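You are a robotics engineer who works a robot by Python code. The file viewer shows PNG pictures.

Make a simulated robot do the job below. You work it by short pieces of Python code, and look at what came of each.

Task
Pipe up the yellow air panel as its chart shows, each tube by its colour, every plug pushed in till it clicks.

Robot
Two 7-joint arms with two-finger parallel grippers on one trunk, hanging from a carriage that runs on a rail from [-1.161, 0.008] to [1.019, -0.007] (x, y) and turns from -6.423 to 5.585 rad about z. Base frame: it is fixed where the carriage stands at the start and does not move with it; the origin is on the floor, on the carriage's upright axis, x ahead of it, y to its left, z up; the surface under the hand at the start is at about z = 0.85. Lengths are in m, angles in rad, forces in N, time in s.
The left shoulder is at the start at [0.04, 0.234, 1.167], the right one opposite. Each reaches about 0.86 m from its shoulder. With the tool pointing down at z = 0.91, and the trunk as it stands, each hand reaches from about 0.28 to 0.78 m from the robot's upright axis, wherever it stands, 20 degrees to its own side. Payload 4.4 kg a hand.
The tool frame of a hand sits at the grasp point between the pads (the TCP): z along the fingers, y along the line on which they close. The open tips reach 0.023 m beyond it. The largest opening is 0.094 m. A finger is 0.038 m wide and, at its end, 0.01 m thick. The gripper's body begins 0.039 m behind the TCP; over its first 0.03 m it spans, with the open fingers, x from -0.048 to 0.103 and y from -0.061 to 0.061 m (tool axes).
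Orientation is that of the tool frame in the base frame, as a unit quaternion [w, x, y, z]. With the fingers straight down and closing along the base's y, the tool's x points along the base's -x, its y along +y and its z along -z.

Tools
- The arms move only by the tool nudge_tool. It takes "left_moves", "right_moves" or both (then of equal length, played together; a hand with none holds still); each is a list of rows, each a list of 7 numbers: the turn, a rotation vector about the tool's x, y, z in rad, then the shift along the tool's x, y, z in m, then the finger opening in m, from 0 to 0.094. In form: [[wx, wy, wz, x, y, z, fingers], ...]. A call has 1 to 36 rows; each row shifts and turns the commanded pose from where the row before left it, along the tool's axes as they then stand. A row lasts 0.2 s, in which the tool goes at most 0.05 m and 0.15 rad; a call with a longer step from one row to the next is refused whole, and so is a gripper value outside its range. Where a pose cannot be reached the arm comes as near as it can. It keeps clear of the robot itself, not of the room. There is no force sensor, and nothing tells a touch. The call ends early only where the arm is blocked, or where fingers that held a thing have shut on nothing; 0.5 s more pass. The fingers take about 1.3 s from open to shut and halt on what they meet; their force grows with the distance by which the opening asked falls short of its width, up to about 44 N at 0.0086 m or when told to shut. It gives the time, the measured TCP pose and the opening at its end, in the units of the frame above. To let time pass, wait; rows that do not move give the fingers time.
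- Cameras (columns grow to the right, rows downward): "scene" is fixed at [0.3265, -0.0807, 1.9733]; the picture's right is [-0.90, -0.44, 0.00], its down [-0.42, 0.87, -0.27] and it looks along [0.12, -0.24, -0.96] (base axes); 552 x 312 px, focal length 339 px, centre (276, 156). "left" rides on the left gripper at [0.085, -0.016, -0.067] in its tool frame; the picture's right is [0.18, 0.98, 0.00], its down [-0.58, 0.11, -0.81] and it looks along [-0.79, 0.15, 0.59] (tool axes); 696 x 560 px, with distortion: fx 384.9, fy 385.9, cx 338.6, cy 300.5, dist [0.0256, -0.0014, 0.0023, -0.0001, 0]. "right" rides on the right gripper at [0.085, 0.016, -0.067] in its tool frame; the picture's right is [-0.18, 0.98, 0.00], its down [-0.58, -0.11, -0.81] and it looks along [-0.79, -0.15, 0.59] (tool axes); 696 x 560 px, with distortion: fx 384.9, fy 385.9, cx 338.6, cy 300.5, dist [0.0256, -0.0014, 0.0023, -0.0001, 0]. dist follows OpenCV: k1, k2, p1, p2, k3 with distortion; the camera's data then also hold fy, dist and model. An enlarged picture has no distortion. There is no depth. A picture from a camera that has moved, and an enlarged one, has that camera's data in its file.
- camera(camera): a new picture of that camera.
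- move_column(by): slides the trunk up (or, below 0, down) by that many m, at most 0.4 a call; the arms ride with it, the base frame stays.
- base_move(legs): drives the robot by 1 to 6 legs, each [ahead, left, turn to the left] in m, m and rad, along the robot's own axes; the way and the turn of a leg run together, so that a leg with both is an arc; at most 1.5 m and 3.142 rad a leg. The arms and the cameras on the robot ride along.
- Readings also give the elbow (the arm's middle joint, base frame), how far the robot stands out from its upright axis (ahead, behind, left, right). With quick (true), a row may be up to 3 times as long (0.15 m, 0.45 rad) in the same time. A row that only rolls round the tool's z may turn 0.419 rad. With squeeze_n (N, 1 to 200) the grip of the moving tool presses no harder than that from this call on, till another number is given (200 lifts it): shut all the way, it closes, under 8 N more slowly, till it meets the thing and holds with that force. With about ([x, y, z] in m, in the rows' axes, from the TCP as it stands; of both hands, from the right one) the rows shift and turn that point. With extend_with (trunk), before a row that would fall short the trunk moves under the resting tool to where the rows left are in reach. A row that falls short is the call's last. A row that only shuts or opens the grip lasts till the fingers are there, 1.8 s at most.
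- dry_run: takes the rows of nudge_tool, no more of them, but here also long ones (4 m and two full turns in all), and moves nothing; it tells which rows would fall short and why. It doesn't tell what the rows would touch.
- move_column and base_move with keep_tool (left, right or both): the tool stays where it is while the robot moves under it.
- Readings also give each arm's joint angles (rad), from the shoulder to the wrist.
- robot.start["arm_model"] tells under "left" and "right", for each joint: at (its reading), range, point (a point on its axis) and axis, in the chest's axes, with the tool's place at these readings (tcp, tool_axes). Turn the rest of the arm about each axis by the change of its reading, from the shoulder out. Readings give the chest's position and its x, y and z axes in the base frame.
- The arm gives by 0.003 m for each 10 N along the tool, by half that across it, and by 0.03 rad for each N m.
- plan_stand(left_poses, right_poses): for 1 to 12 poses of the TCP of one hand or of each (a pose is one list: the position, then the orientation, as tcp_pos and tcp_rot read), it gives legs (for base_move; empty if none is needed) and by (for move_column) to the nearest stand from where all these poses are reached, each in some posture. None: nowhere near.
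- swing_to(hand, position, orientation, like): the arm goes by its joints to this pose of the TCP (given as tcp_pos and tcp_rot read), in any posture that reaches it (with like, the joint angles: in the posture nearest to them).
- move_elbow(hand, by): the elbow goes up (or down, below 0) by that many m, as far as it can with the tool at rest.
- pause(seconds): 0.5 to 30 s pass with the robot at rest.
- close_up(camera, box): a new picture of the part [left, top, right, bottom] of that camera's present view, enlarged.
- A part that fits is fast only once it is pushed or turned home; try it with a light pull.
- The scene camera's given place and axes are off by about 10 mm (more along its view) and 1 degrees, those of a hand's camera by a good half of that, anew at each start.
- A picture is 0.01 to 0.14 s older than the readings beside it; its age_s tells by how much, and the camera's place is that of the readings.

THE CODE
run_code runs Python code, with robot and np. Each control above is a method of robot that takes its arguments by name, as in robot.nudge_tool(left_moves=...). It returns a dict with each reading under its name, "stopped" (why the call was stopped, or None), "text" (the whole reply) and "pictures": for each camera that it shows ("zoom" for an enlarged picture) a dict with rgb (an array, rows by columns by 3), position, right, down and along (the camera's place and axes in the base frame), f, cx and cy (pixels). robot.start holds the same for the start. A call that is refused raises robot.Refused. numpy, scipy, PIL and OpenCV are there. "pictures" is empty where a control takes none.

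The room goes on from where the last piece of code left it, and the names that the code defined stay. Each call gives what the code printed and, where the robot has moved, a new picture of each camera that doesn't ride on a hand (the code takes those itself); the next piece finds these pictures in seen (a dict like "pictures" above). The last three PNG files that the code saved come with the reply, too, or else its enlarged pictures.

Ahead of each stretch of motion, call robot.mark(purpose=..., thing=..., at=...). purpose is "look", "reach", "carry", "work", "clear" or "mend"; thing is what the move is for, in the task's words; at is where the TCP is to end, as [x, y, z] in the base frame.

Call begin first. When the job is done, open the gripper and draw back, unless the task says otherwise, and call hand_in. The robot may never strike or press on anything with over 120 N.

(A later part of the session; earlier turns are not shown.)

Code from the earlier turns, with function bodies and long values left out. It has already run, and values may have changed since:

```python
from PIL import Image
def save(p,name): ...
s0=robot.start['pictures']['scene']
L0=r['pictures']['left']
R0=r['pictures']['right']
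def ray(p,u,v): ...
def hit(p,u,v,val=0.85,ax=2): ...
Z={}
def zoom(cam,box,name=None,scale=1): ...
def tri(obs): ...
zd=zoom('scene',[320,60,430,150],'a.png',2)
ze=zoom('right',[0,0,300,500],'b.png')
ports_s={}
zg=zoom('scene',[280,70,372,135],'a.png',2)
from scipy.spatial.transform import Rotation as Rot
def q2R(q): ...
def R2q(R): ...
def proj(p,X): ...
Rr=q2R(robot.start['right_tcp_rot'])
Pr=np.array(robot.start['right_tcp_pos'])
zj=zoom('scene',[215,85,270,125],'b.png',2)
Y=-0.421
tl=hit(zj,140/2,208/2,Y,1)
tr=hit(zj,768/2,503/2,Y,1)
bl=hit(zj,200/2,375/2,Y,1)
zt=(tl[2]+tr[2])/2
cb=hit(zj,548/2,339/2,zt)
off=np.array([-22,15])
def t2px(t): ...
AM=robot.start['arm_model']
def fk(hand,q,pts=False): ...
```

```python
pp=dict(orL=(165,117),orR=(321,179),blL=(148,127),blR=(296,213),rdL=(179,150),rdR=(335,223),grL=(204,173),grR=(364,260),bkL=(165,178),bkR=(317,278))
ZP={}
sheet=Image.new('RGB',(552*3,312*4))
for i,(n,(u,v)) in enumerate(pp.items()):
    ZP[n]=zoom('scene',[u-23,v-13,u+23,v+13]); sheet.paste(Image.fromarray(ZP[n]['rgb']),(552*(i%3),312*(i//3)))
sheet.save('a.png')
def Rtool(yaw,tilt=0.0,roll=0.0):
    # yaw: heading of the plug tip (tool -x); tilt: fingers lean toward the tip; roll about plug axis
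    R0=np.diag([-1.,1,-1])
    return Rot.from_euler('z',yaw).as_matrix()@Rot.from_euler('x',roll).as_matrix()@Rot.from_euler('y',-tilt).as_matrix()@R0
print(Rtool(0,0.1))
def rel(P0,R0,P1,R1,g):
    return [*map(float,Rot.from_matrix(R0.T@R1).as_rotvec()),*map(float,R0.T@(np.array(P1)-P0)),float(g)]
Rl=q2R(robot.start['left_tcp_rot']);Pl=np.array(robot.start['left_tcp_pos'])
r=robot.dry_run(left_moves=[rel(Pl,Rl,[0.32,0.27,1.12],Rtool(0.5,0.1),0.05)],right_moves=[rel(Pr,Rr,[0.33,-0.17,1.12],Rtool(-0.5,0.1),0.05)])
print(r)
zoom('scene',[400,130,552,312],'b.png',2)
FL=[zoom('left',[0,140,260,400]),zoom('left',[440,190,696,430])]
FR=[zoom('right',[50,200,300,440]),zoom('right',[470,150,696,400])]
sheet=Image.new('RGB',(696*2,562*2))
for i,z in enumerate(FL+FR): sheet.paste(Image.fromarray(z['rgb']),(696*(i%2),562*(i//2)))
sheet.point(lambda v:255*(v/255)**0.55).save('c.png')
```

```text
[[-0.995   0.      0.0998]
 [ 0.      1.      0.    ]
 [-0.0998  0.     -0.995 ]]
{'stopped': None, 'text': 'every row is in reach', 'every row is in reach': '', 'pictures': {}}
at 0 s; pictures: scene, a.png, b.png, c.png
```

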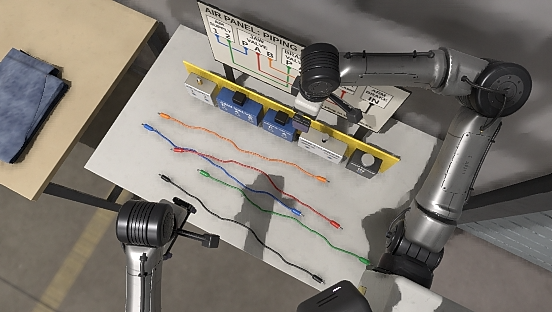

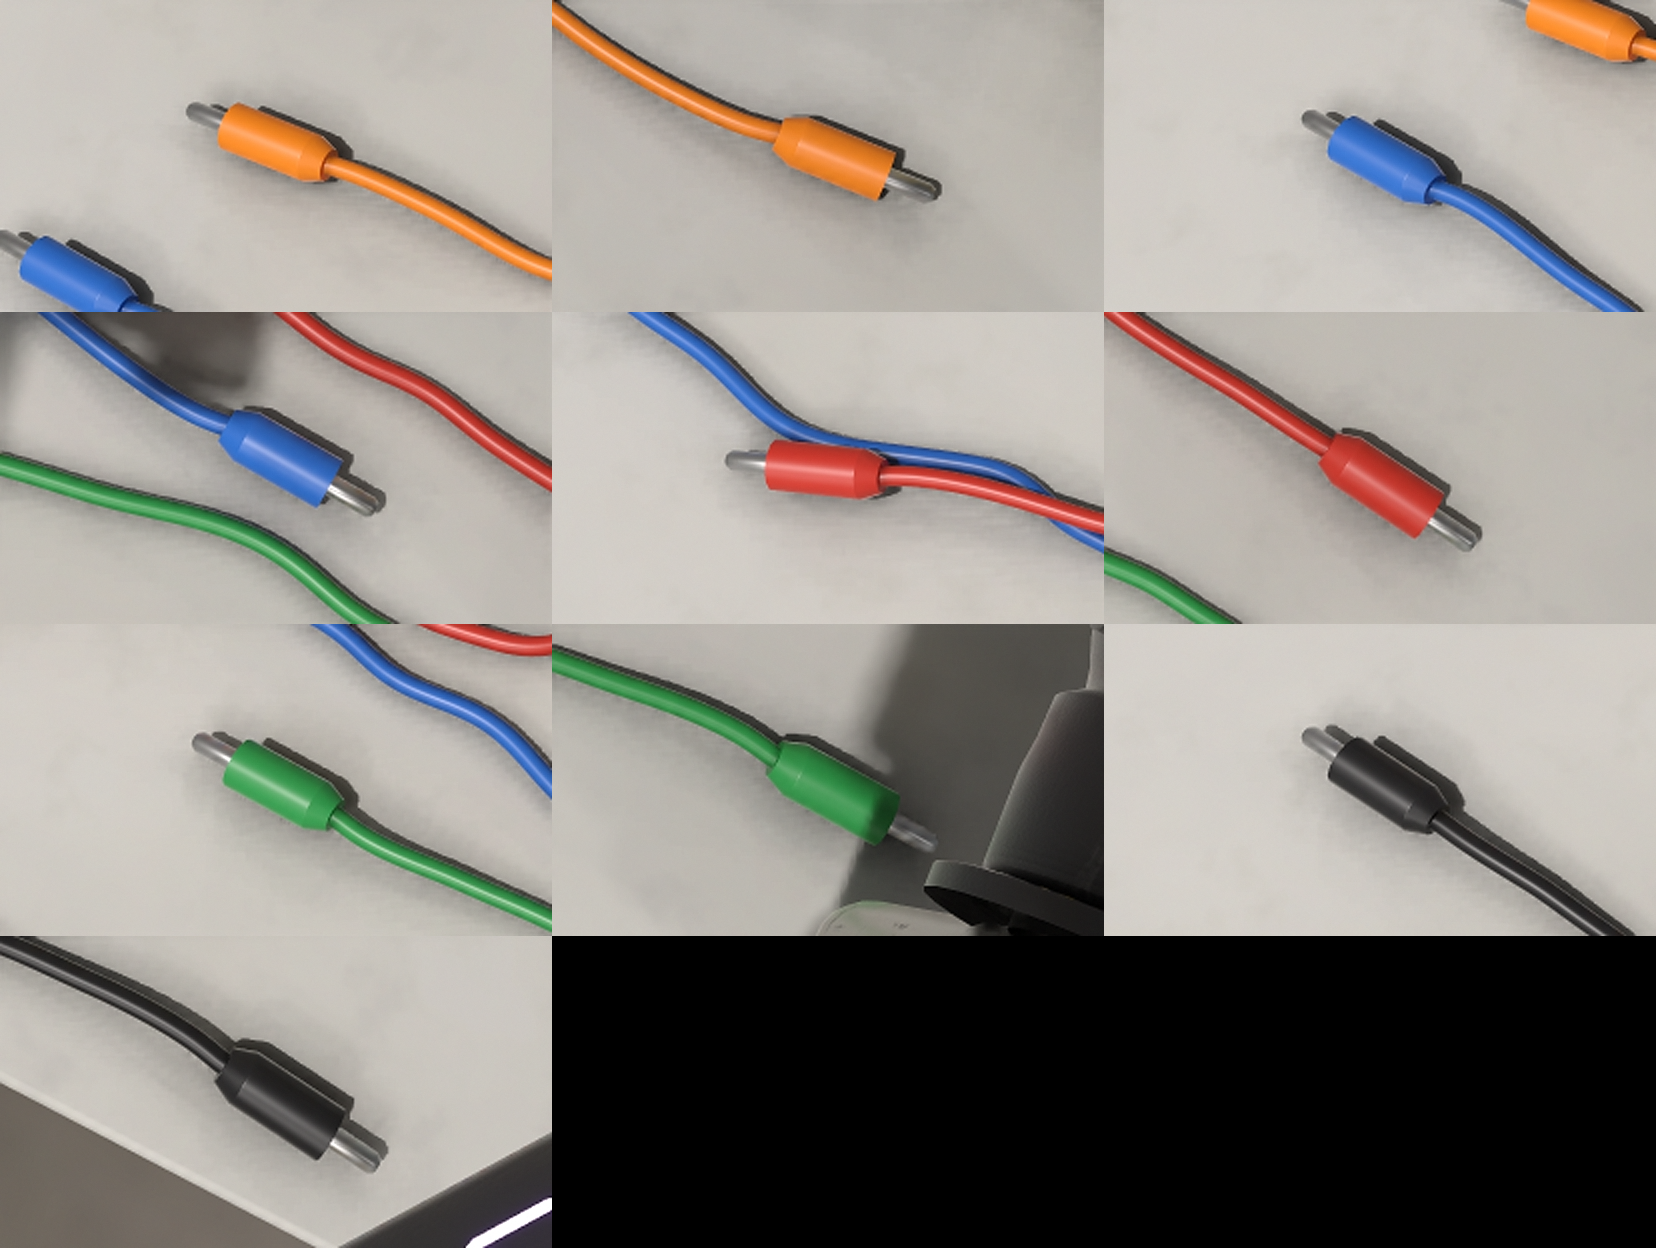

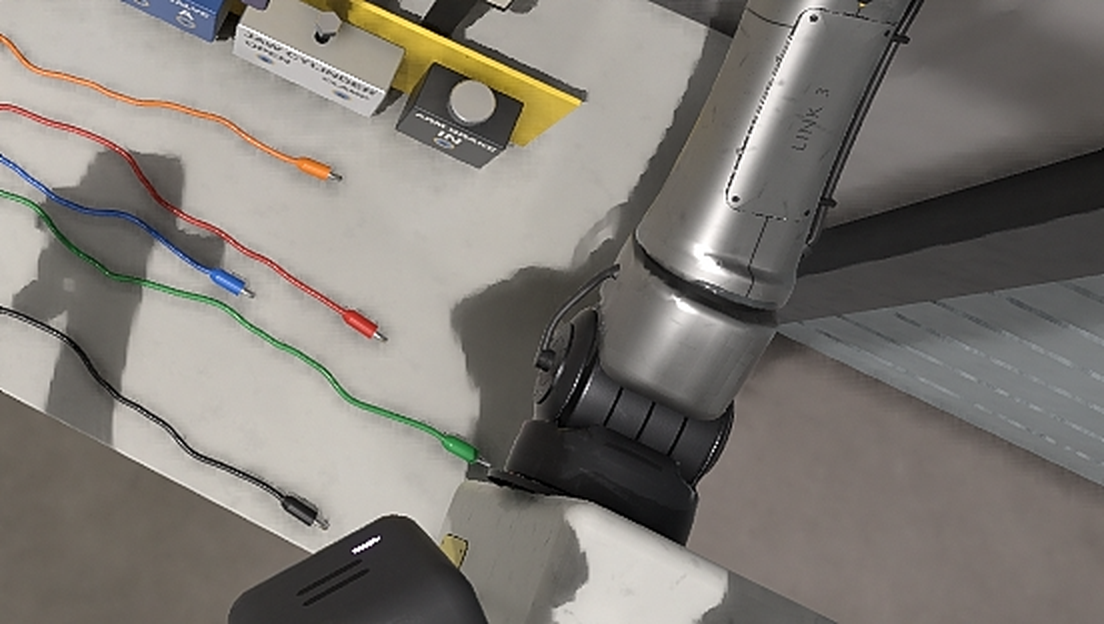

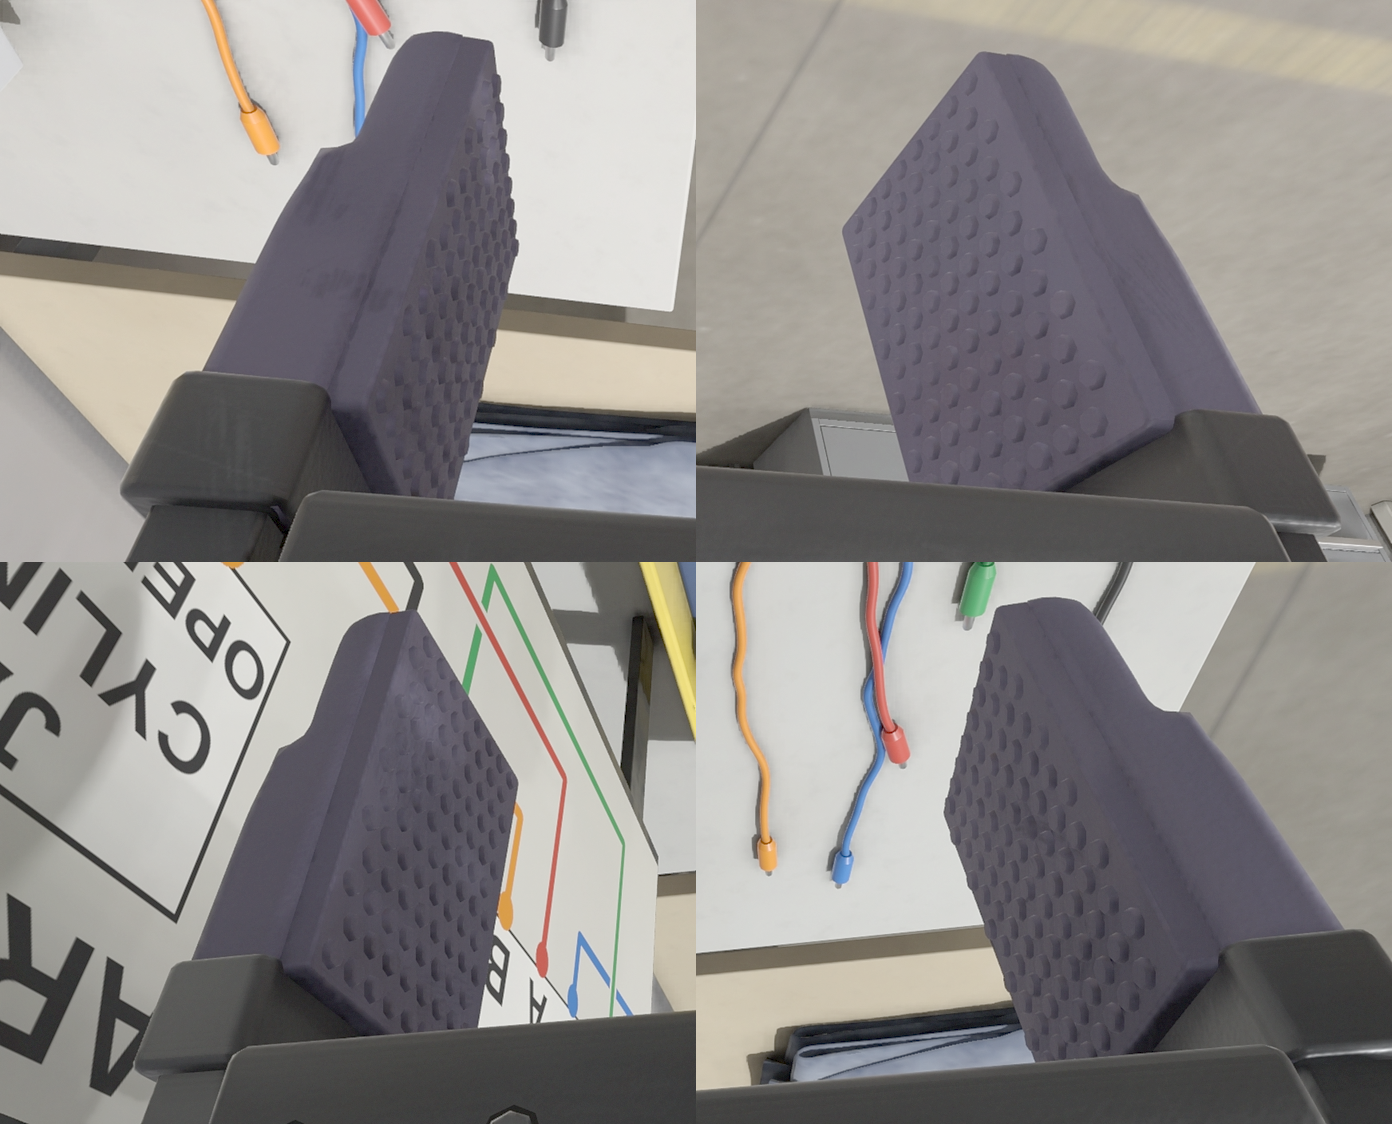

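```python
from scipy.optimize import least_squares
from scipy.spatial.transform import Slerp
HANDS=('left','right')
def camR(p):
    M=np.array([p['right'],p['down'],p['along']]).T; U,_,Vt=np.linalg.svd(M); return U@Vt
# nominal mounts
def nominal(h):
    p={'left':L0,'right':R0}[h]; R=q2R(robot.start[h+'_tcp_rot']);P=np.array(robot.start[h+'_tcp_pos'])
    return R.T@camR(p),R.T@(p['position']-P)
NOM={h:nominal(h) for h in HANDS}; print(NOM)
ST=dict(robot.start)
def upd(r):
    for k,v in r.items():
        if k not in('pictures',): ST[k]=v
    return r
def pose(h): return np.array(ST[h+'_tcp_pos']),q2R(ST[h+'_tcp_rot'])
def toolpose(p,h):
    Rn,tn=NOM[h]; R=camR(p)@Rn.T; return p['position']-R@tn,R
CAL={'left':np.zeros(6),'right':np.zeros(6),'scene':np.zeros(6)}
def fix(p,h,c=None):
    c=CAL[h] if c is None else c
    Rc=camR(p); R2=Rc@Rot.from_rotvec(c[:3]).as_matrix(); q=dict(p)
    q['position']=p['position']+Rc@c[3:]; q['right'],q['down'],q['along']=R2.T
    return q
FO=[('left',FL[0],-1,[(494,42),(518,245),(366,407)]),('left',FL[1],1,[(283,52),(146,230),(451,437)]),('right',FR[0],-1,[(413,48),(518,214),(314,410)]),('right',FR[1],1,[(301,44),(249,250),(490,400)])]
def res(x):
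    o=[]
    for h,p,sg,uv in FO:
        c=x[:6] if h=='left' else x[6:12]; P,R=toolpose(p,h); q=fix(p,h,c)
        for t,w in zip([(x[12],sg*x[14],0.023),(-x[12],sg*x[14],0.023),(x[15],sg*x[14],x[13])],uv): o+=list((proj(q,P+R@np.array(t))-w)/2)
    o+=list(x[:12]/np.array([.006]*3+[.004]*3+[.006]*3+[.004]*3)); o.append((x[14]-0.0472)/0.0003)
    return np.array(o)
s=least_squares(res,np.r_[np.zeros(12),0.018,-0.02,0.047,0.018],x_scale=1e-3);print(s.x,s.fun)
def tiles(h,boxes=None):
    boxes=boxes or [[x,y,x+250,y+200] for y in(0,185) for x in(0,223,446)]
    return [robot.close_up(camera=h,box=b)['pictures']['zoom'] for b in boxes]
VIEWS=[]
def view(h,t=True):
    r=robot.camera(camera=h); p=r['pictures'][h]
    v=dict(h=h,p=p,tiles=tiles(h) if t else [],g=ST[h+'_grip_width'],P=pose(h)[0],R=pose(h)[1]); VIEWS.append(v); return v
for h in HANDS: view(h)
r=robot.camera(camera='left'); print(r['text'])
SC_T=[zoom('scene',[x,y,x+138,y+78]) for y in range(0,235,58) for x in(120,210,290)]
```

```text
{'left': (array([[ 0.1823, -0.5818, -0.7927],
       [ 0.9832,  0.107 ,  0.1476],
       [-0.0011, -0.8063,  0.5915]]), array([ 0.0844, -0.0171, -0.0674])), 'right': (array([[-0.184 , -0.5802, -0.7934],
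       [ 0.9829, -0.108 , -0.149 ],
       [ 0.0007, -0.8073,  0.5901]]), array([ 0.0849,  0.0158, -0.0669]))}
[-0.0063  0.0029 -0.0077 -0.0066 -0.0023  0.0026  0.009   0.0082  0.0072
 -0.0105 -0.0014 -0.0016  0.0181 -0.0279  0.0472  0.0182] [ 0.7699 -0.5994  0.0773  0.8923 -1.169   0.8696  1.1214  1.7298  0.7574
  0.1685 -0.6862 -2.4371  1.7707 -0.2346  0.4013  1.3678 -0.9682 -0.7167
 -0.3714 -0.9772 -0.4706 -2.045  -0.0986  1.8773 -1.0451  0.4878 -1.2888
 -1.648  -0.5862  0.6531  1.4943  1.3607  1.2071 -2.6234 -0.3444 -0.3884
  0.0124]
taken
at 0 s; pictures: 063_zoom.png, 064_zoom.png, 065_zoom.png
```

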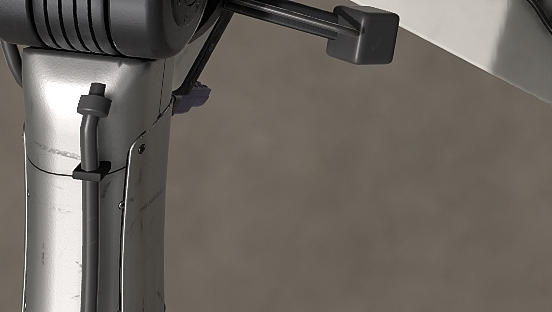

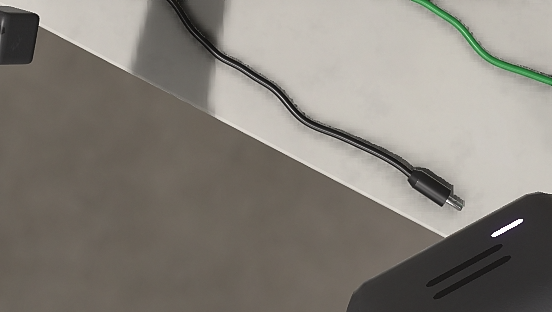

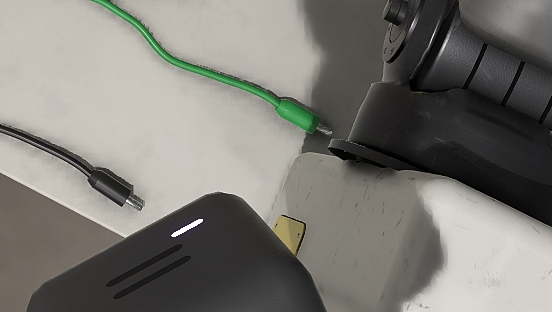

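```python
from scipy.interpolate import PchipInterpolator
def mkpaths(W,v=0.04,w=0.13,nmin=2):
    # W: hand -> list of (P,R,g), first is the start; all lists equally long
    K=len(next(iter(W.values())))
    seg=[max(max(np.linalg.norm(np.array(a[i+1][0])-a[i][0])/v,np.linalg.norm(Rot.from_matrix(a[i][1].T@a[i+1][1]).as_rotvec())/w,0.3) for a in W.values()) for i in range(K-1)]
    T=np.r_[0,np.cumsum(seg)]
    n=max(nmin,int(np.ceil(T[-1]+1.2)))
    while True:
        sp=np.minimum(1,np.minimum(np.arange(1,n+1),np.arange(n,0,-1))/2.5); u=np.r_[0,np.cumsum(sp)]/sp.sum()*T[-1]; u=np.clip(u,0,T[-1])
        out={};ok=True
        for h,a in W.items():
            Ps=PchipInterpolator(T,np.array([x[0] for x in a],float))(u); Rs=Slerp(T,Rot.from_matrix([x[1] for x in a]))(u).as_matrix()
            gs=[a[min(K-1,max(1,np.searchsorted(T,t-1e-9)))][2] for t in u]
            out[h]=[rel(Ps[i],Rs[i],Ps[i+1],Rs[i+1],gs[i+1]) for i in range(n)]
            m=np.array(out[h]); ok&=np.linalg.norm(m[:,:3],axis=1).max()<0.148 and np.linalg.norm(m[:,3:6],axis=1).max()<0.049
        if ok: return out
        n+=1
CMD={h:pose(h) for h in HANDS}; GR={h:0.094 for h in HANDS}
def show():
    for h in HANDS:
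        P,R=pose(h); print(h,P,'err mm',((P-CMD[h][0])*1e3).round(1),'rot err',Rot.from_matrix(R@CMD[h][1].T).as_rotvec().round(3),'g',ST[h+'_grip_width'],'q',ST[h+'_joint angles'],'elbow',ST[h+'_elbow'])
    print('t',ST['t'],'stopped',ST['stopped'],ST['robot x, y, heading'],ST['stands out'],ST['chest position'])
LOG=[]
def go(v=0.04,w=0.13,nmin=2,dry=False,quiet=False,kw={},**W):
    W={h:[(CMD[h][0],CMD[h][1],GR[h])]+[(np.array(p,float),R,g) for p,R,g in a] for h,a in W.items()}
    rows=mkpaths(W,v,w,nmin); args={h+'_moves':r for h,r in rows.items()}
    d=robot.dry_run(**args)
    if dry or 'every row is in reach' not in d['text']:
        print('DRY',len(next(iter(rows.values()))),d['text']); return None
    r=upd(robot.nudge_tool(**args,**kw))
    for h,a in W.items(): CMD[h]=(a[-1][0],a[-1][1]); GR[h]=a[-1][2]
    LOG.append((dict(CMD),dict(ST)))
    if r['stopped']: print('STOPPED',r['text'])
    if not quiet: show()
    return r
TILT=np.radians(6)
robot.mark(purpose='reach',thing='orange tube plugs',at=[0.30,-0.21,1.10])
r=go(left=[([0.29,0.28,1.10],Rtool(0.35,TILT),0.044)],right=[([0.31,-0.20,1.10],Rtool(-0.2,TILT),0.044)])
if r:
    print(r['text'],r['pictures'].keys())
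    for h in HANDS: v=view(h); save(v['p'],h+'.png')
```

```text
DRY 12 left hand would fall short: row 11, 12 (row 11: joint 4 at its end (1 is at the shoulder); short by 0.022 m and 0.017 rad; the last pose is in reach with the trunk moved by -0.1 m; with extend_with the robot looks for a place from which the rows are in reach)
right hand would fall short: row 11, 12 (row 11: joint 4 at its end (1 is at the shoulder); short by 0.006 m and 0.0 rad; the last pose is in reach with the trunk moved by -0.05 m; with extend_with the robot looks for a place from which the rows are in reach)
at 0 s; pictures: scene
```

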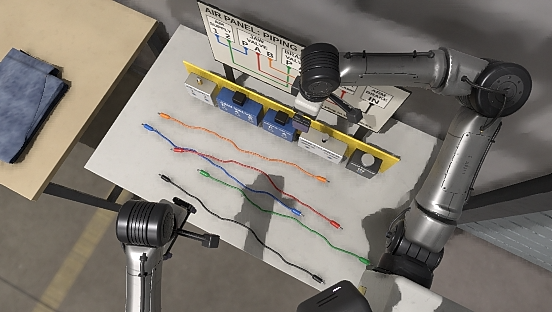

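```python
robot.mark(purpose='reach',thing='orange tube plugs',at=[0.31,-0.20,1.10])
r=upd(robot.move_column(by=0.26)); print(r['text'])
CMD={h:pose(h) for h in HANDS}
for h in HANDS: view(h)
r=go(left=[([0.29,0.28,1.10],Rtool(0.35,TILT),0.044)],right=[([0.31,-0.20,1.10],Rtool(-0.2,TILT),0.044)])
if r:
    print(r['pictures'].keys())
    for h in HANDS: v=view(h); save(v['p'],h+'.png')
    zoom('scene',[190,0,420,140],'a.png',2)
```

```text
t: 3.8
left_tcp_pos: [0.5358, -0.0293, 1.493]
left_tcp_rot: [-0.001, -0.002, 1.0, 0.0]
left_grip_width: 0.0939
left_joint angles: [1.775, 0.08, -1.19, 1.243, 1.648, -2.009, 1.22]
left_elbow: [0.4053, 0.235, 1.5161]
right_tcp_pos: [0.3908, -0.4128, 1.5094]
right_tcp_rot: [-0.001, 0.0, 1.0, 0.0]
right_grip_width: 0.094
right_joint angles: [-0.082, 2.19, 0.342, 1.89, 2.229, -1.574, 0.457]
right_elbow: [0.0877, -0.5333, 1.6514]
trunk travel left (down, up): [-0.564, 0.206]
robot x, y, heading: [0.0005, 0.0017, 0.001]
stands out: [0.586, 0.094, 0.314, 0.616]
chest position: [-0.0001, 0.0003, 1.4268]
chest axes: [[1.0, 0.0, 0.0], [0.0, 1.0, 0.0], [0.0, 0.0, 1.0]]
DRY 16 right hand would fall short: row 15, 16 (row 15: joint 1, 2 at its end (1 is at the shoulder); short by 0.018 m and 0.0 rad; another posture of the arm reaches the last pose; with extend_with the robot looks for a place from which the rows are in reach)
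at 4 s; pictures: scene, 080_zoom.png, 081_zoom.png, 082_zoom.png
```

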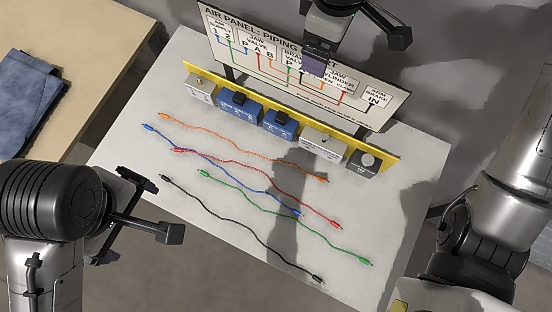

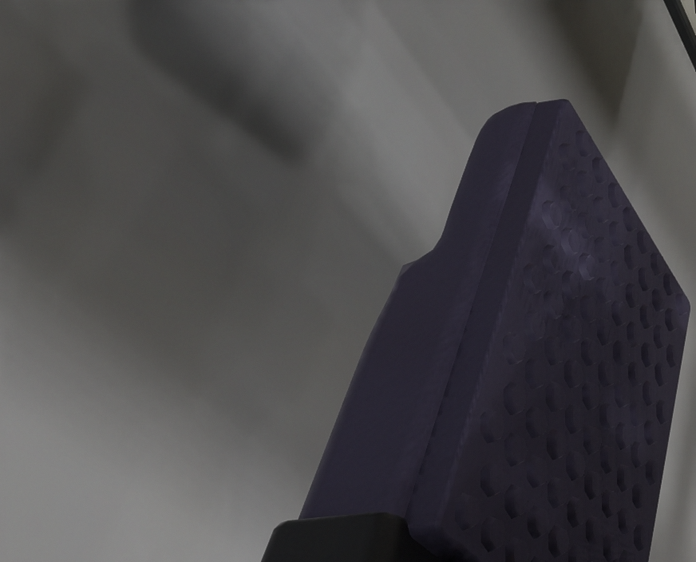

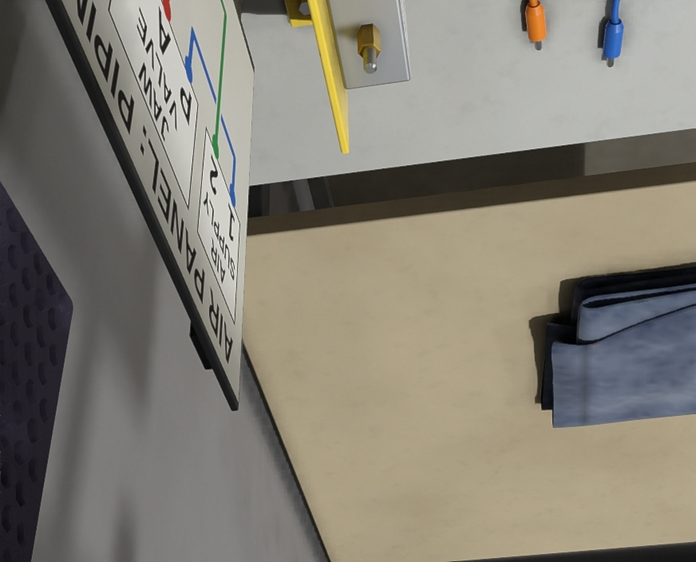

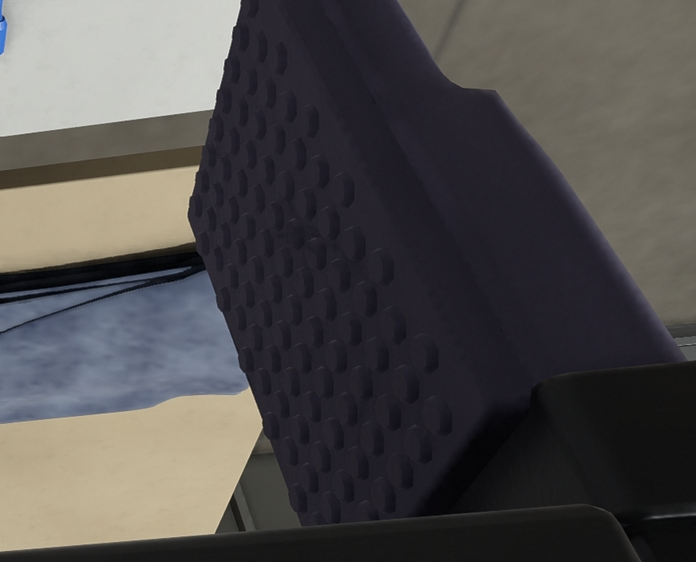

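```python
zoom('scene',[255,35,415,135],'a.png',2)
ZPORT={}
for n,X in ports_s.items():
    u,v=proj(s0,X); ZPORT[n]=zoom('scene',[u-23,v-13,u+23,v+13])
ZP['grR']=zoom('scene',[364-23,260-13,364+23,260+13])
def ik(h,P,R,q0,pref=None,wp=0.003):
    rng=np.array(AM[h]['range']); pref=np.array(q0 if pref is None else pref,float)
    def f(q):
        X,RR=fk(h,q); return np.r_[X-P,0.3*Rot.from_matrix(RR@R.T).as_rotvec(),wp*(q-pref)]
    s=least_squares(f,np.clip(q0,rng[:,0]+1e-3,rng[:,1]-1e-3),bounds=(rng[:,0],rng[:,1])); return s.x,np.linalg.norm(s.fun[:6])
C=np.array(ST['chest position'])
QT={}
for h,P,R in[('left',[0.29,0.28,1.10],Rtool(0.35,TILT)),('right',[0.31,-0.20,1.10],Rtool(-0.2,TILT))]:
    sg=1 if h=='right' else -1
    for q2 in(0.4,0.7,1.0):
        q,e=ik(h,np.array(P)-C,R,[0,q2,0.4*sg,2.0,0.5*sg,-1.8,0]); print(h,q,e,'elbow',fk(h,q,True)[2][3]+C)
    QT[h]=q
    q0=np.array(ST[h+'_joint angles'])
    for t in np.linspace(0,1,7):
        X,RR,PP=fk(h,q0+(q-q0)*t,True); print('   ',X+C,PP[3]+C,RR[:,2])
```

```text
left [-0.092   0.6812 -0.2355  2.4819  0.6243 -2.0071  1.063 ] 0.0001745511555583571 elbow [0.0429 0.4649 1.1297]
left [-0.0919  0.6813 -0.2357  2.4819  0.6244 -2.0071  1.0632] 0.00015630022167866707 elbow [0.043  0.4649 1.1298]
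left [-0.0918  0.6815 -0.2358  2.4819  0.6246 -2.0071  1.0634] 0.00013851281165733266 elbow [0.043  0.4649 1.1298]
    [ 0.5357 -0.0294  1.4924] [0.4054 0.2357 1.5143] [-0.0006  0.0004 -1.    ]
    [0.5387 0.0046 1.3923] [0.4127 0.2755 1.4029] [-0.0577 -0.0862 -0.9946]
    [0.5228 0.0483 1.2998] [0.383  0.3154 1.2963] [-0.0739 -0.1695 -0.9828]
    [0.488  0.1014 1.218 ] [0.3205 0.3549 1.2077] [-0.0514 -0.2163 -0.975 ]
    [0.4344 0.1613 1.1527] [0.2346 0.3934 1.1473] [-0.0035 -0.2001 -0.9798]
    [0.3657 0.2232 1.1114] [0.1375 0.4303 1.1211] [ 0.0502 -0.1117 -0.9925]
    [0.29   0.28   1.0999] [0.043  0.4649 1.1298] [ 0.0985  0.0358 -0.9945]
right [ 0.2234  0.6683 -0.6622  2.4324  0.6471 -2.0071  1.2267] 0.00023873958531988007 elbow [ 0.1316 -0.451   1.1339]
right [ 0.2235  0.6684 -0.6623  2.4324  0.6471 -2.0071  1.2268] 0.00022824711017214763 elbow [ 0.1317 -0.451   1.1339]
right [ 0.2236  0.6685 -0.6624  2.4324  0.6472 -2.0071  1.2269] 0.00021803012113378253 elbow [ 0.1317 -0.451   1.1339]
    [ 0.3908 -0.4116  1.5078] [ 0.0878 -0.533   1.6495] [-0.0002  0.0016 -1.    ]
    [ 0.3671 -0.4744  1.4083] [ 0.075  -0.5819  1.5647] [-0.0893 -0.0375 -0.9953]
    [ 0.3445 -0.4891  1.3038] [ 0.0703 -0.6062  1.4694] [-0.1643 -0.0672 -0.9841]
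    [ 0.3285 -0.4592  1.2097] [ 0.0748 -0.6041  1.3713] [-0.1935 -0.094  -0.9766]
    [ 0.3199 -0.3931  1.139 ] [ 0.0879 -0.5758  1.278 ] [-0.1577 -0.1091 -0.9814]
    [ 0.3157 -0.3021  1.1009] [ 0.1079 -0.5235  1.1968] [-0.054  -0.0913 -0.9944]
    [ 0.31   -0.2001  1.0999] [ 0.1317 -0.451   1.1339] [ 0.1027 -0.0203 -0.9945]
at 4 s; pictures: a.png
```

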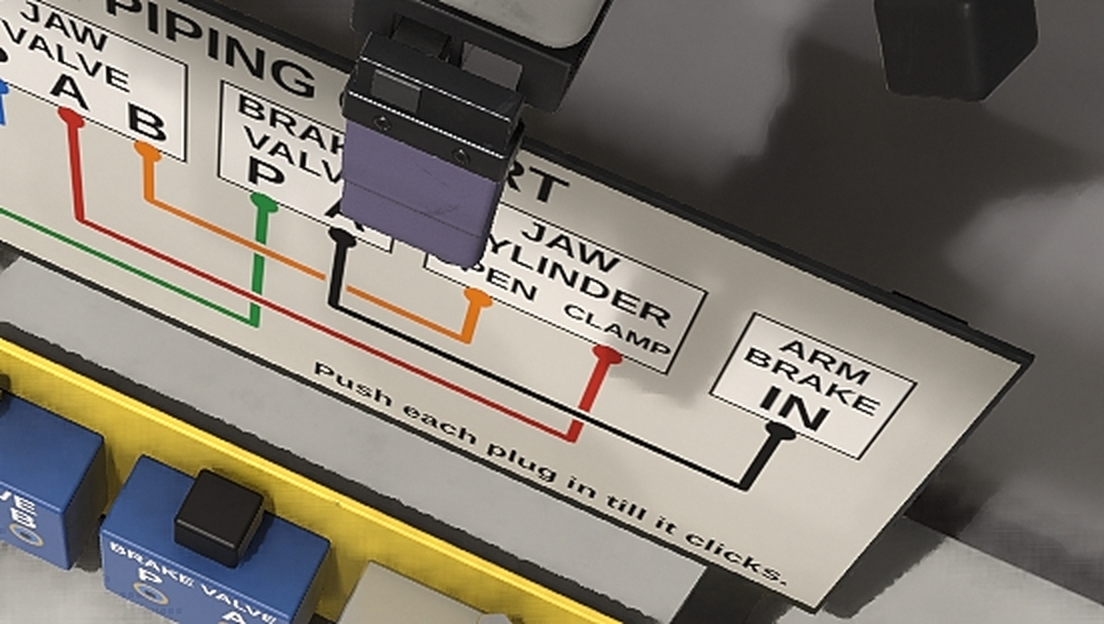

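```python
zw=zoom('scene',[390,150,510,260]); Image.fromarray(zw['rgb']).point(lambda v:255*(v/255)**0.6).resize((1104,624),Image.LANCZOS).save('a.png')
save(VIEWS[3]['p'],'b.png'); save(VIEWS[2]['p'],'c.png')
```

```text
at 4 s; pictures: a.png, b.png, c.png
```

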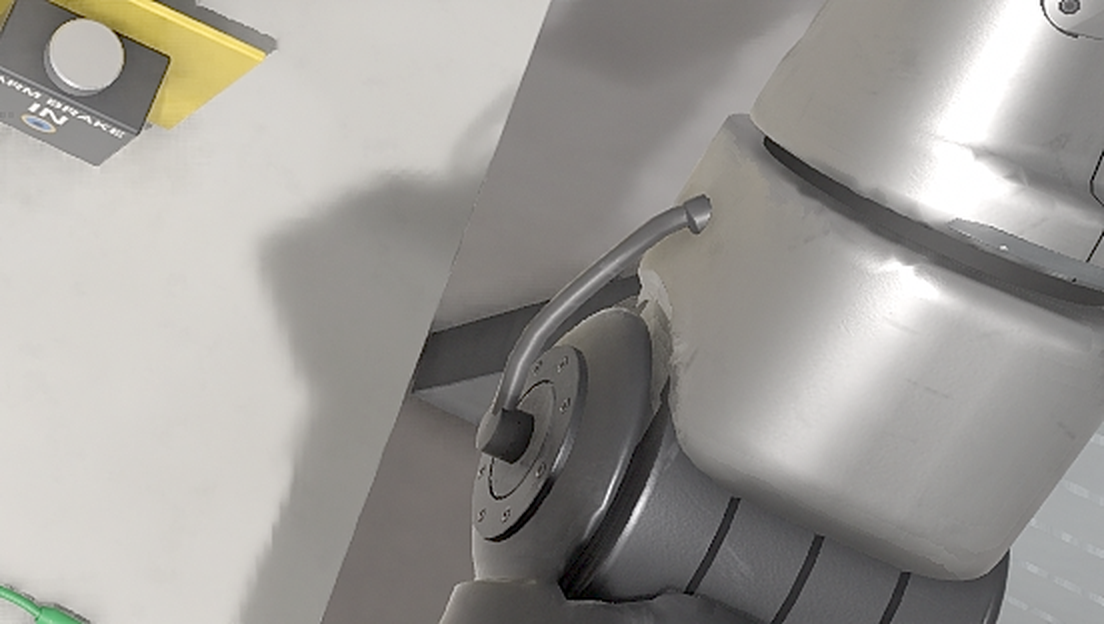

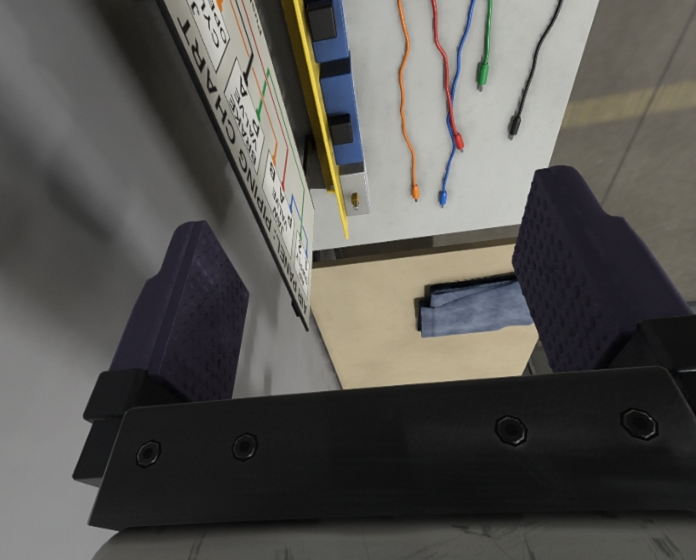

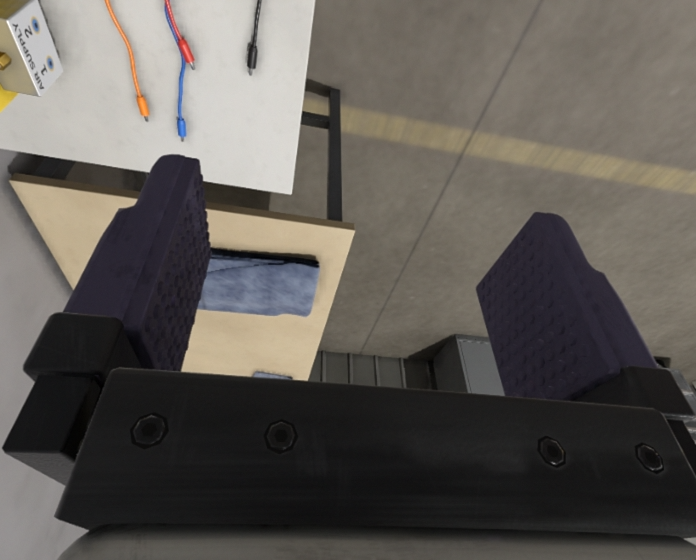

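```python
print('post foot',hit(zw,415/2,392/2,0),'door bottom',hit(zw,478/2,425/2,0),hit(zw,1100/2,615/2,0))
zz=dict(s0); 
print('door line',hit(s0,470,222,0),hit(s0,551,261,0))
print('wood corner',tri([(VIEWS[2]['p'],10,181),(VIEWS[3]['p'],312,268)]), tri([(VIEWS[2]['p'],354,231),(VIEWS[0]['p'],358,309),(s0,36,201)]))
for z in (0.73,0.76): print('wood rear edge',hit(VIEWS[3]['p'],311,305,z),hit(VIEWS[3]['p'],342,388,z),hit(VIEWS[2]['p'],10,181,z))
print('grey',hit(VIEWS[2]['p'],292,193,0.85),hit(s0,180,26),hit(s0,453,145),hit(s0,85,167))
print(seen['scene']['rgb'].shape)
zw2=zoom('scene',[110,0,230,70]); Image.fromarray(zw2['rgb']).point(lambda v:255*(v/255)**0.6).resize((1104,624),Image.LANCZOS).save('a.png')
zw3=zoom('scene',[380,80,500,170]); Image.fromarray(zw3['rgb']).point(lambda v:255*(v/255)**0.6).resize((1104,624),Image.LANCZOS).save('b.png')
```

```text
post foot [-0.3717 -0.611   0.    ] door bottom [-0.4396 -0.6076  0.    ] [-1.048  -0.6992  0.    ]
door line [-0.6045 -0.7059 -0.    ] [-1.0733 -0.6962  0.    ]
wood corner (array([ 1.068 , -0.6132,  0.8886]), [0.0007, 0.0007]) (array([1.1506, 0.1318, 0.7967]), [0.0044, 0.0014, 0.0041])
wood rear edge [ 1.4496 -0.7177  0.73  ] [ 2.2208 -0.7377  0.73  ] [ 1.2123 -0.746   0.73  ]
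wood rear edge [ 1.4092 -0.7064  0.76  ] [ 2.153  -0.7256  0.76  ] [ 1.1848 -0.7208  0.76  ]
grey [ 1.0187 -0.0456  0.85  ] [ 1.0213 -0.6667  0.85  ] [-0.0719 -0.6648  0.85  ] [ 1.0308 -0.0424  0.85  ]
(312, 552, 3)
at 4 s; pictures: a.png, b.png
```

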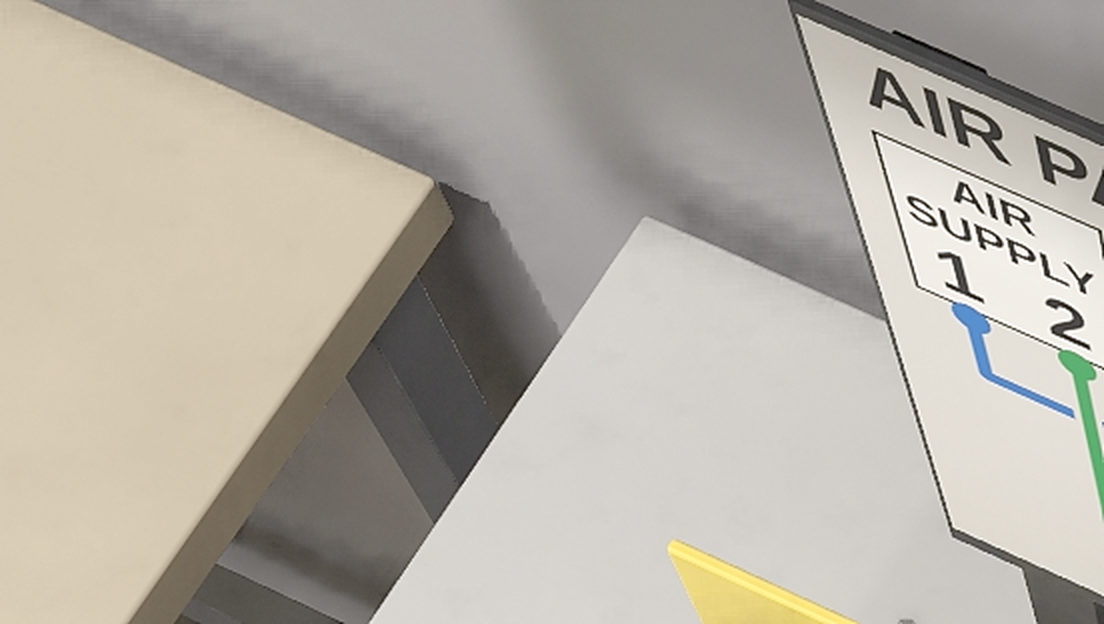

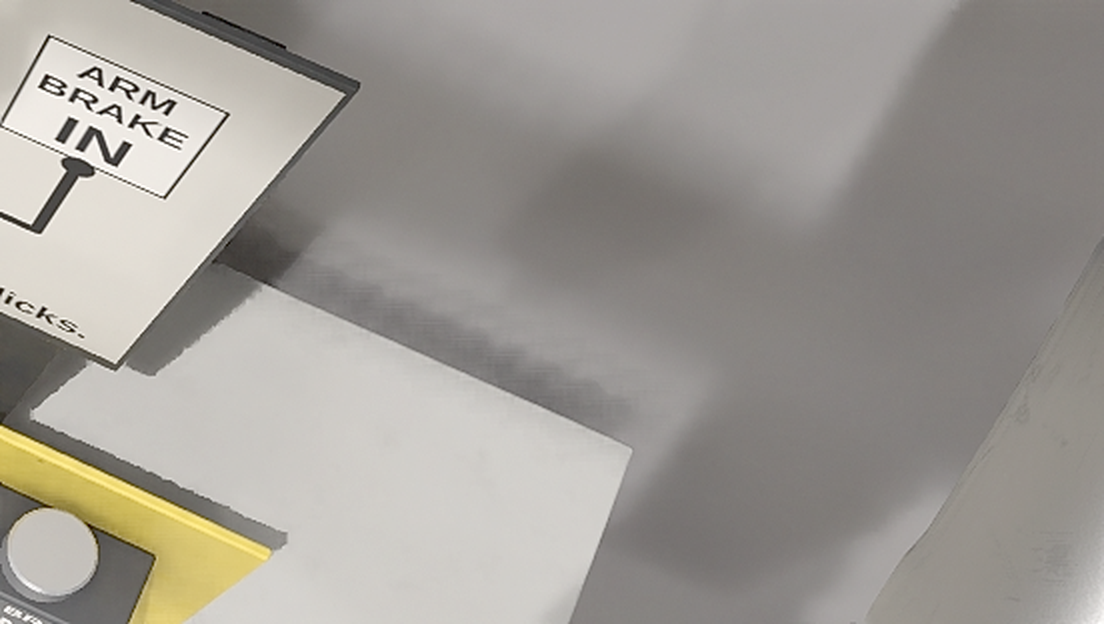

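```python
robot.mark(purpose='reach',thing='orange tube plugs',at=[0.32,-0.35,0.875])
r=upd(robot.base_move(legs=[[0.53,0,0],[0,0,-np.pi/2]])); print(r['text'])
CMD={h:pose(h) for h in HANDS}
for h in HANDS: v=view(h); save(v['p'],h+'.png')
```

```text
t: 10.6
left_tcp_pos: [0.4958, -0.5389, 1.4934]
left_tcp_rot: [0.0, 0.709, 0.706, 0.0]
left_grip_width: 0.0939
left_joint angles: [1.775, 0.08, -1.19, 1.241, 1.648, -2.011, 1.218]
left_elbow: [0.7628, -0.4109, 1.5162]
right_tcp_pos: [0.1158, -0.3908, 1.509]
right_tcp_rot: [0.0, 0.71, 0.704, 0.0]
right_grip_width: 0.094
right_joint angles: [-0.08, 2.19, 0.342, 1.89, 2.229, -1.576, 0.457]
right_elbow: [-0.0031, -0.088, 1.6528]
trunk travel left (down, up): [-0.564, 0.206]
robot x, y, heading: [0.5309, -0.0031, -1.577]
stands out: [0.586, 0.094, 0.314, 0.616]
chest position: [0.5284, -0.0031, 1.4283]
chest axes: [[-0.0067, -1.0, 0.0], [1.0, -0.0067, -0.0001], [0.0001, 0.0, 1.0]]
at 11 s; pictures: scene, left.png, right.png
```

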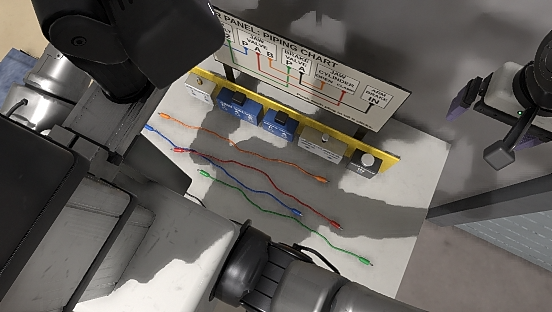

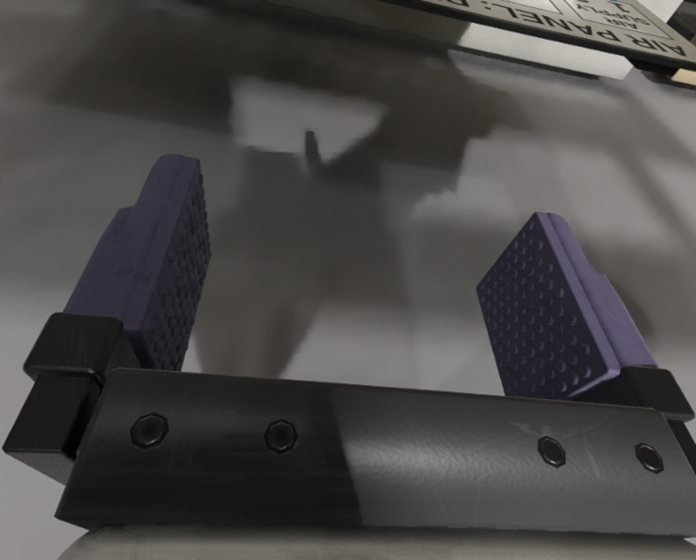

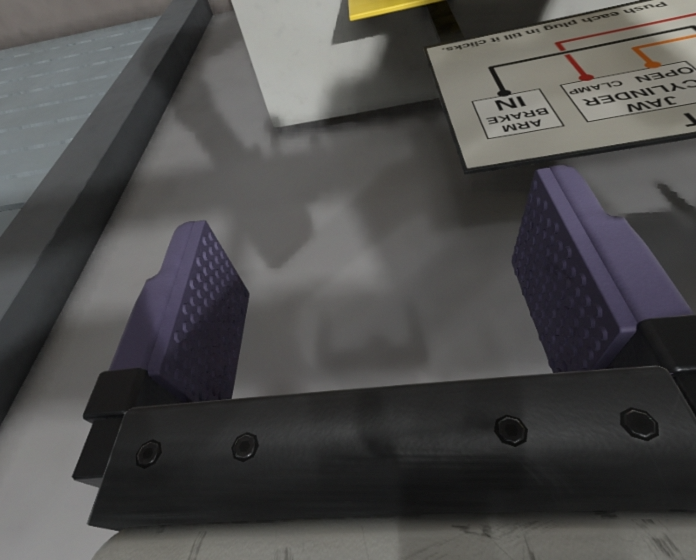

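```python
def chest(): return np.array(ST['chest position']),np.array(ST['chest axes']).T
def ikw(h,P,R,q0,**k):
    C,RC=chest(); return ik(h,RC.T@(np.array(P)-C),RC.T@R,q0,**k)
def fkw(h,q):
    C,RC=chest(); X,R,PP=fk(h,q,True); return RC@X+C,RC@R,[RC@p+C for p in PP]
for h in HANDS: print(fkw(h,ST[h+'_joint angles'])[0],pose(h)[0],toolpose(VIEWS[-2 if h=='left' else -1]['p'],h)[0])
D=np.radians
T1={'left':([0.82,-0.31,1.02],Rtool(D(-80),TILT)),'right':([0.30,-0.32,1.02],Rtool(D(-100),TILT))}
for h,(P,R) in T1.items():
    q,e=ikw(h,P,R,[0.1,0.5,0,2.0,0.5,-1.8,0.6]); print(h,q,e)
    QT[h]=q
    q0=np.array(ST[h+'_joint angles'])
    for t in np.linspace(0,1,7):
        X,RR,PP=fkw(h,q0+(q-q0)*t); print('   ',X,PP[3],RR[:,2])
# check postures for the whole job
jobs={'left':[([0.86,-0.32,0.876],0),([0.76,-0.23,0.876],15),([0.90,-0.26,0.876],-5),([0.64,-0.2,0.876],0),([0.75,-0.128,0.876],-10),([0.46,-0.385,0.935],-90),([0.8,-0.385,0.935],-90)],
 'right':[([0.31,-0.355,0.876],-180),([0.2,-0.24,0.876],-190),([0.33,-0.215,0.876],-180),([0.08,-0.176,0.876],-190),([0.19,-0.06,0.876],-190),([0.19,-0.385,0.935],-90),([0.686,-0.385,0.935],-90)]}
for h in HANDS:
    for P,y in jobs[h]:
        q,e=ikw(h,P,Rtool(D(y),TILT),QT[h]); print(h,P,q.round(2),round(e,4),fkw(h,q)[2][3])
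go(dry=True,left=[([0.66,-0.40,1.33],Rtool(D(-85),TILT/2),0.044),(*T1['left'],0.044),([0.86,-0.32,0.876],Rtool(0,TILT),0.044)])
```

```text
[ 0.4956 -0.5391  1.4939] [ 0.4958 -0.5389  1.4934] [ 0.4973 -0.542   1.4937]
[ 0.1137 -0.3908  1.51  ] [ 0.1158 -0.3908  1.509 ] [ 0.1161 -0.3905  1.5108]
left [-0.2274  0.5081 -0.1358  2.2704  0.4206 -1.8193  0.605 ] 1.708299060496095e-05
    [ 0.4956 -0.5391  1.4939] [ 0.7611 -0.4101  1.5158] [ 0.0017  0.002  -1.    ]
    [ 0.5161 -0.5495  1.3858] [ 0.7903 -0.4181  1.3963] [-0.1225  0.0573 -0.9908]
    [ 0.5496 -0.5415  1.2838] [ 0.8203 -0.3857  1.2814] [-0.2411  0.071  -0.9679]
    [ 0.5986 -0.5144  1.189 ] [ 0.8508 -0.3172  1.1851] [-0.3116  0.0388 -0.9494]
    [ 0.6632 -0.4656  1.1065] [ 0.8815 -0.2216  1.1188] [-0.2981 -0.0216 -0.9543]
    [ 0.7396 -0.3951  1.0463] [ 0.9118 -0.1116  1.0899] [-0.1844 -0.0769 -0.9799]
    [ 0.82 -0.31  1.02] [ 0.9413 -0.0017  1.1005] [ 0.0181 -0.1029 -0.9945]
right [-0.1148  0.4063 -0.3186  2.2526  0.3039 -1.8965  0.6822] 2.1505830318653326e-05
    [ 0.1137 -0.3908  1.51  ] [-0.0054 -0.087   1.6512] [ 0.0007 -0.     -1.    ]
    [ 0.0429 -0.382   1.4019] [-0.0595 -0.0802  1.5506] [-0.0322  0.0415 -0.9986]
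    [ 0.0192 -0.3665  1.2837] [-0.0807 -0.0711  1.4384] [-0.057   0.0783 -0.9953]
    [ 0.0422 -0.3496  1.1729] [-0.0671 -0.0604  1.3252] [-0.072   0.0891 -0.9934]
    [ 0.1053 -0.3351  1.0849] [-0.0199 -0.0492  1.2215] [-0.0728  0.0616 -0.9954]
    [ 0.1964 -0.3252  1.0317] [ 0.0565 -0.0388  1.1369] [-0.0548 -0.0055 -0.9985]
    [ 0.3  -0.32  1.02] [ 0.1549 -0.0302  1.0792] [-0.0181 -0.1029 -0.9945]
left [0.86, -0.32, 0.876] [-0.21  0.1   0.14  1.8   0.02 -1.59  1.46] 0.0 [0.8039 0.004  1.0579]
left [0.76, -0.23, 0.876] [-0.45 -0.15  0.07  1.99 -0.21 -1.55  1.72] 0.0001 [0.7084 0.0878 1.0808]
left [0.9, -0.26, 0.876] [-0.37  0.14  0.24  1.89  0.11 -1.53  1.31] 0.0 [0.8211 0.0606 1.0723]
left [0.64, -0.2, 0.876] [-0.53 -0.18 -0.27  1.96 -0.39 -1.5   1.76] 0.0001 [0.6898 0.1147 1.0958]
left [0.75, -0.128, 0.876] [-0.75 -0.08 -0.03  2.12 -0.19 -1.35  1.41] 0.0001 [0.7337 0.1873 1.134 ]
left [0.46, -0.385, 0.935] [ 0.17 -0.16 -0.73  1.51 -0.07 -1.67  0.74] 0.0001 [ 0.6831 -0.1302  1.0711]
left [0.8, -0.385, 0.935] [-0.04  0.45 -0.29  1.88  0.37 -1.59  0.4 ] 0.0 [ 0.9155 -0.0622  1.0855]
right [0.31, -0.355, 0.876] [-0.12 -0.02 -0.08  1.73 -0.13 -1.63  1.64] 0.0 [ 0.3024 -0.0293  1.0527]
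right [0.2, -0.24, 0.876] [-0.4   0.01  0.22  1.95 -0.02 -1.56  1.54] 0.0 [0.2857 0.0748 1.071 ]
right [0.33, -0.215, 0.876] [-0.49 -0.07 -0.1   2.01 -0.22 -1.53  1.63] 0.0001 [0.3255 0.1077 1.0848]
right [0.08, -0.176, 0.876] [-0.49  0.1   0.5   1.9   0.21 -1.48  1.31] 0.0 [0.2424 0.1093 1.0879]
right [0.19, -0.06, 0.876] [-0.82 -0.16  0.39  2.11  0.09 -1.27  1.34] 0.0001 [0.3418 0.2109 1.154 ]
right [0.19, -0.385, 0.935] [-0.06  0.55 -0.22  1.83  0.49 -1.53  0.31] 0.0 [ 0.1043 -0.0526  1.1039]
right [0.686, -0.385, 0.935] [ 0.27 -0.34 -0.82  1.23 -0.1  -1.59  0.86] 0.0001 [ 0.4379 -0.1551  1.1002]
DRY 28 every row is in reach
at 11 s; pictures: scene
```

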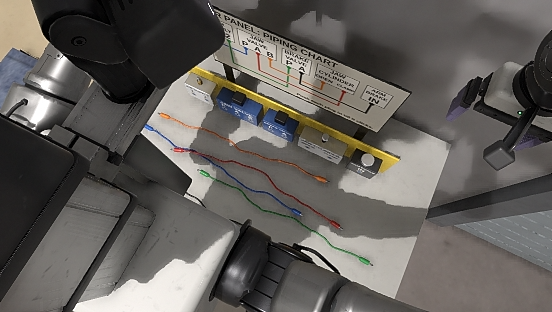

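```python
robot.mark(purpose='reach',thing='orange tube plug',at=T1['right'][0])
r=upd(robot.swing_to(hand='right',position=T1['right'][0],orientation=R2q(T1['right'][1]),like=[float(x) for x in QT['right']]))
CMD['right']=(np.array(T1['right'][0]),T1['right'][1]); show()
robot.mark(purpose='reach',thing='orange tube plug',at=T1['left'][0])
r=go(left=[([0.66,-0.40,1.33],Rtool(D(-85),TILT/2),0.044),(*T1['left'],0.044)])
def view(h,t=True):
    r=robot.camera(camera=h); p=r['pictures'][h]
    v=dict(h=h,p=p,tiles=tiles(h) if t else [],g=ST[h+'_grip_width'],P=pose(h)[0],R=pose(h)[1],cmd=CMD[h],fk=fkw(h,ST[h+'_joint angles'])[:2],i=len(VIEWS)); VIEWS.append(v); return v
for h in HANDS: v=view(h); save(v['p'],h+'.png'); print(v['i'],v['P'],v['fk'][0],toolpose(v['p'],h)[0])
```

```text
left [ 0.4962 -0.539   1.4934] err mm [ 0.4 -0.1  0. ] rot err [ 0.     0.003 -0.   ] g 0.0939 q [1.775, 0.08, -1.19, 1.241, 1.648, -2.009, 1.218] elbow [0.7607, -0.4099, 1.5148]
right [ 0.3004 -0.3198  1.0214] err mm [0.4 0.2 1.4] rot err [-0.002 -0.002  0.003] g 0.094 q [-0.119, 0.407, -0.312, 2.257, 0.305, -1.894, 0.677] elbow [0.1574, -0.0281, 1.079]
t 15.2 stopped None [0.5309, -0.0031, -1.577] [0.586, 0.094, 0.314, 0.447] [0.5284, -0.0032, 1.4285]
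left [ 0.821  -0.3107  1.0187] err mm [ 1.  -0.7 -1.3] rot err [ 0.003 -0.002 -0.007] g 0.0438 q [1.054, 1.148, -1.878, 2.267, 0.745, -1.155, 1.529] elbow [1.0951, -0.2005, 1.3307]
right [ 0.3003 -0.3198  1.0215] err mm [0.3 0.2 1.5] rot err [-0.002 -0.002  0.003] g 0.094 q [-0.119, 0.408, -0.312, 2.257, 0.307, -1.894, 0.677] elbow [0.1574, -0.0281, 1.079]
t 19.1 stopped None [0.5309, -0.0031, -1.577] [0.363, 0.094, 0.636, 0.447] [0.5284, -0.0031, 1.4284]
6 [ 0.821  -0.3107  1.0187] [ 0.8196 -0.3114  1.0203] [ 0.8209 -0.3121  1.0198]
7 [ 0.3003 -0.3198  1.0215] [ 0.2987 -0.3196  1.021 ] [ 0.3002 -0.3193  1.0209]
at 19 s; pictures: scene, left.png, right.png
```

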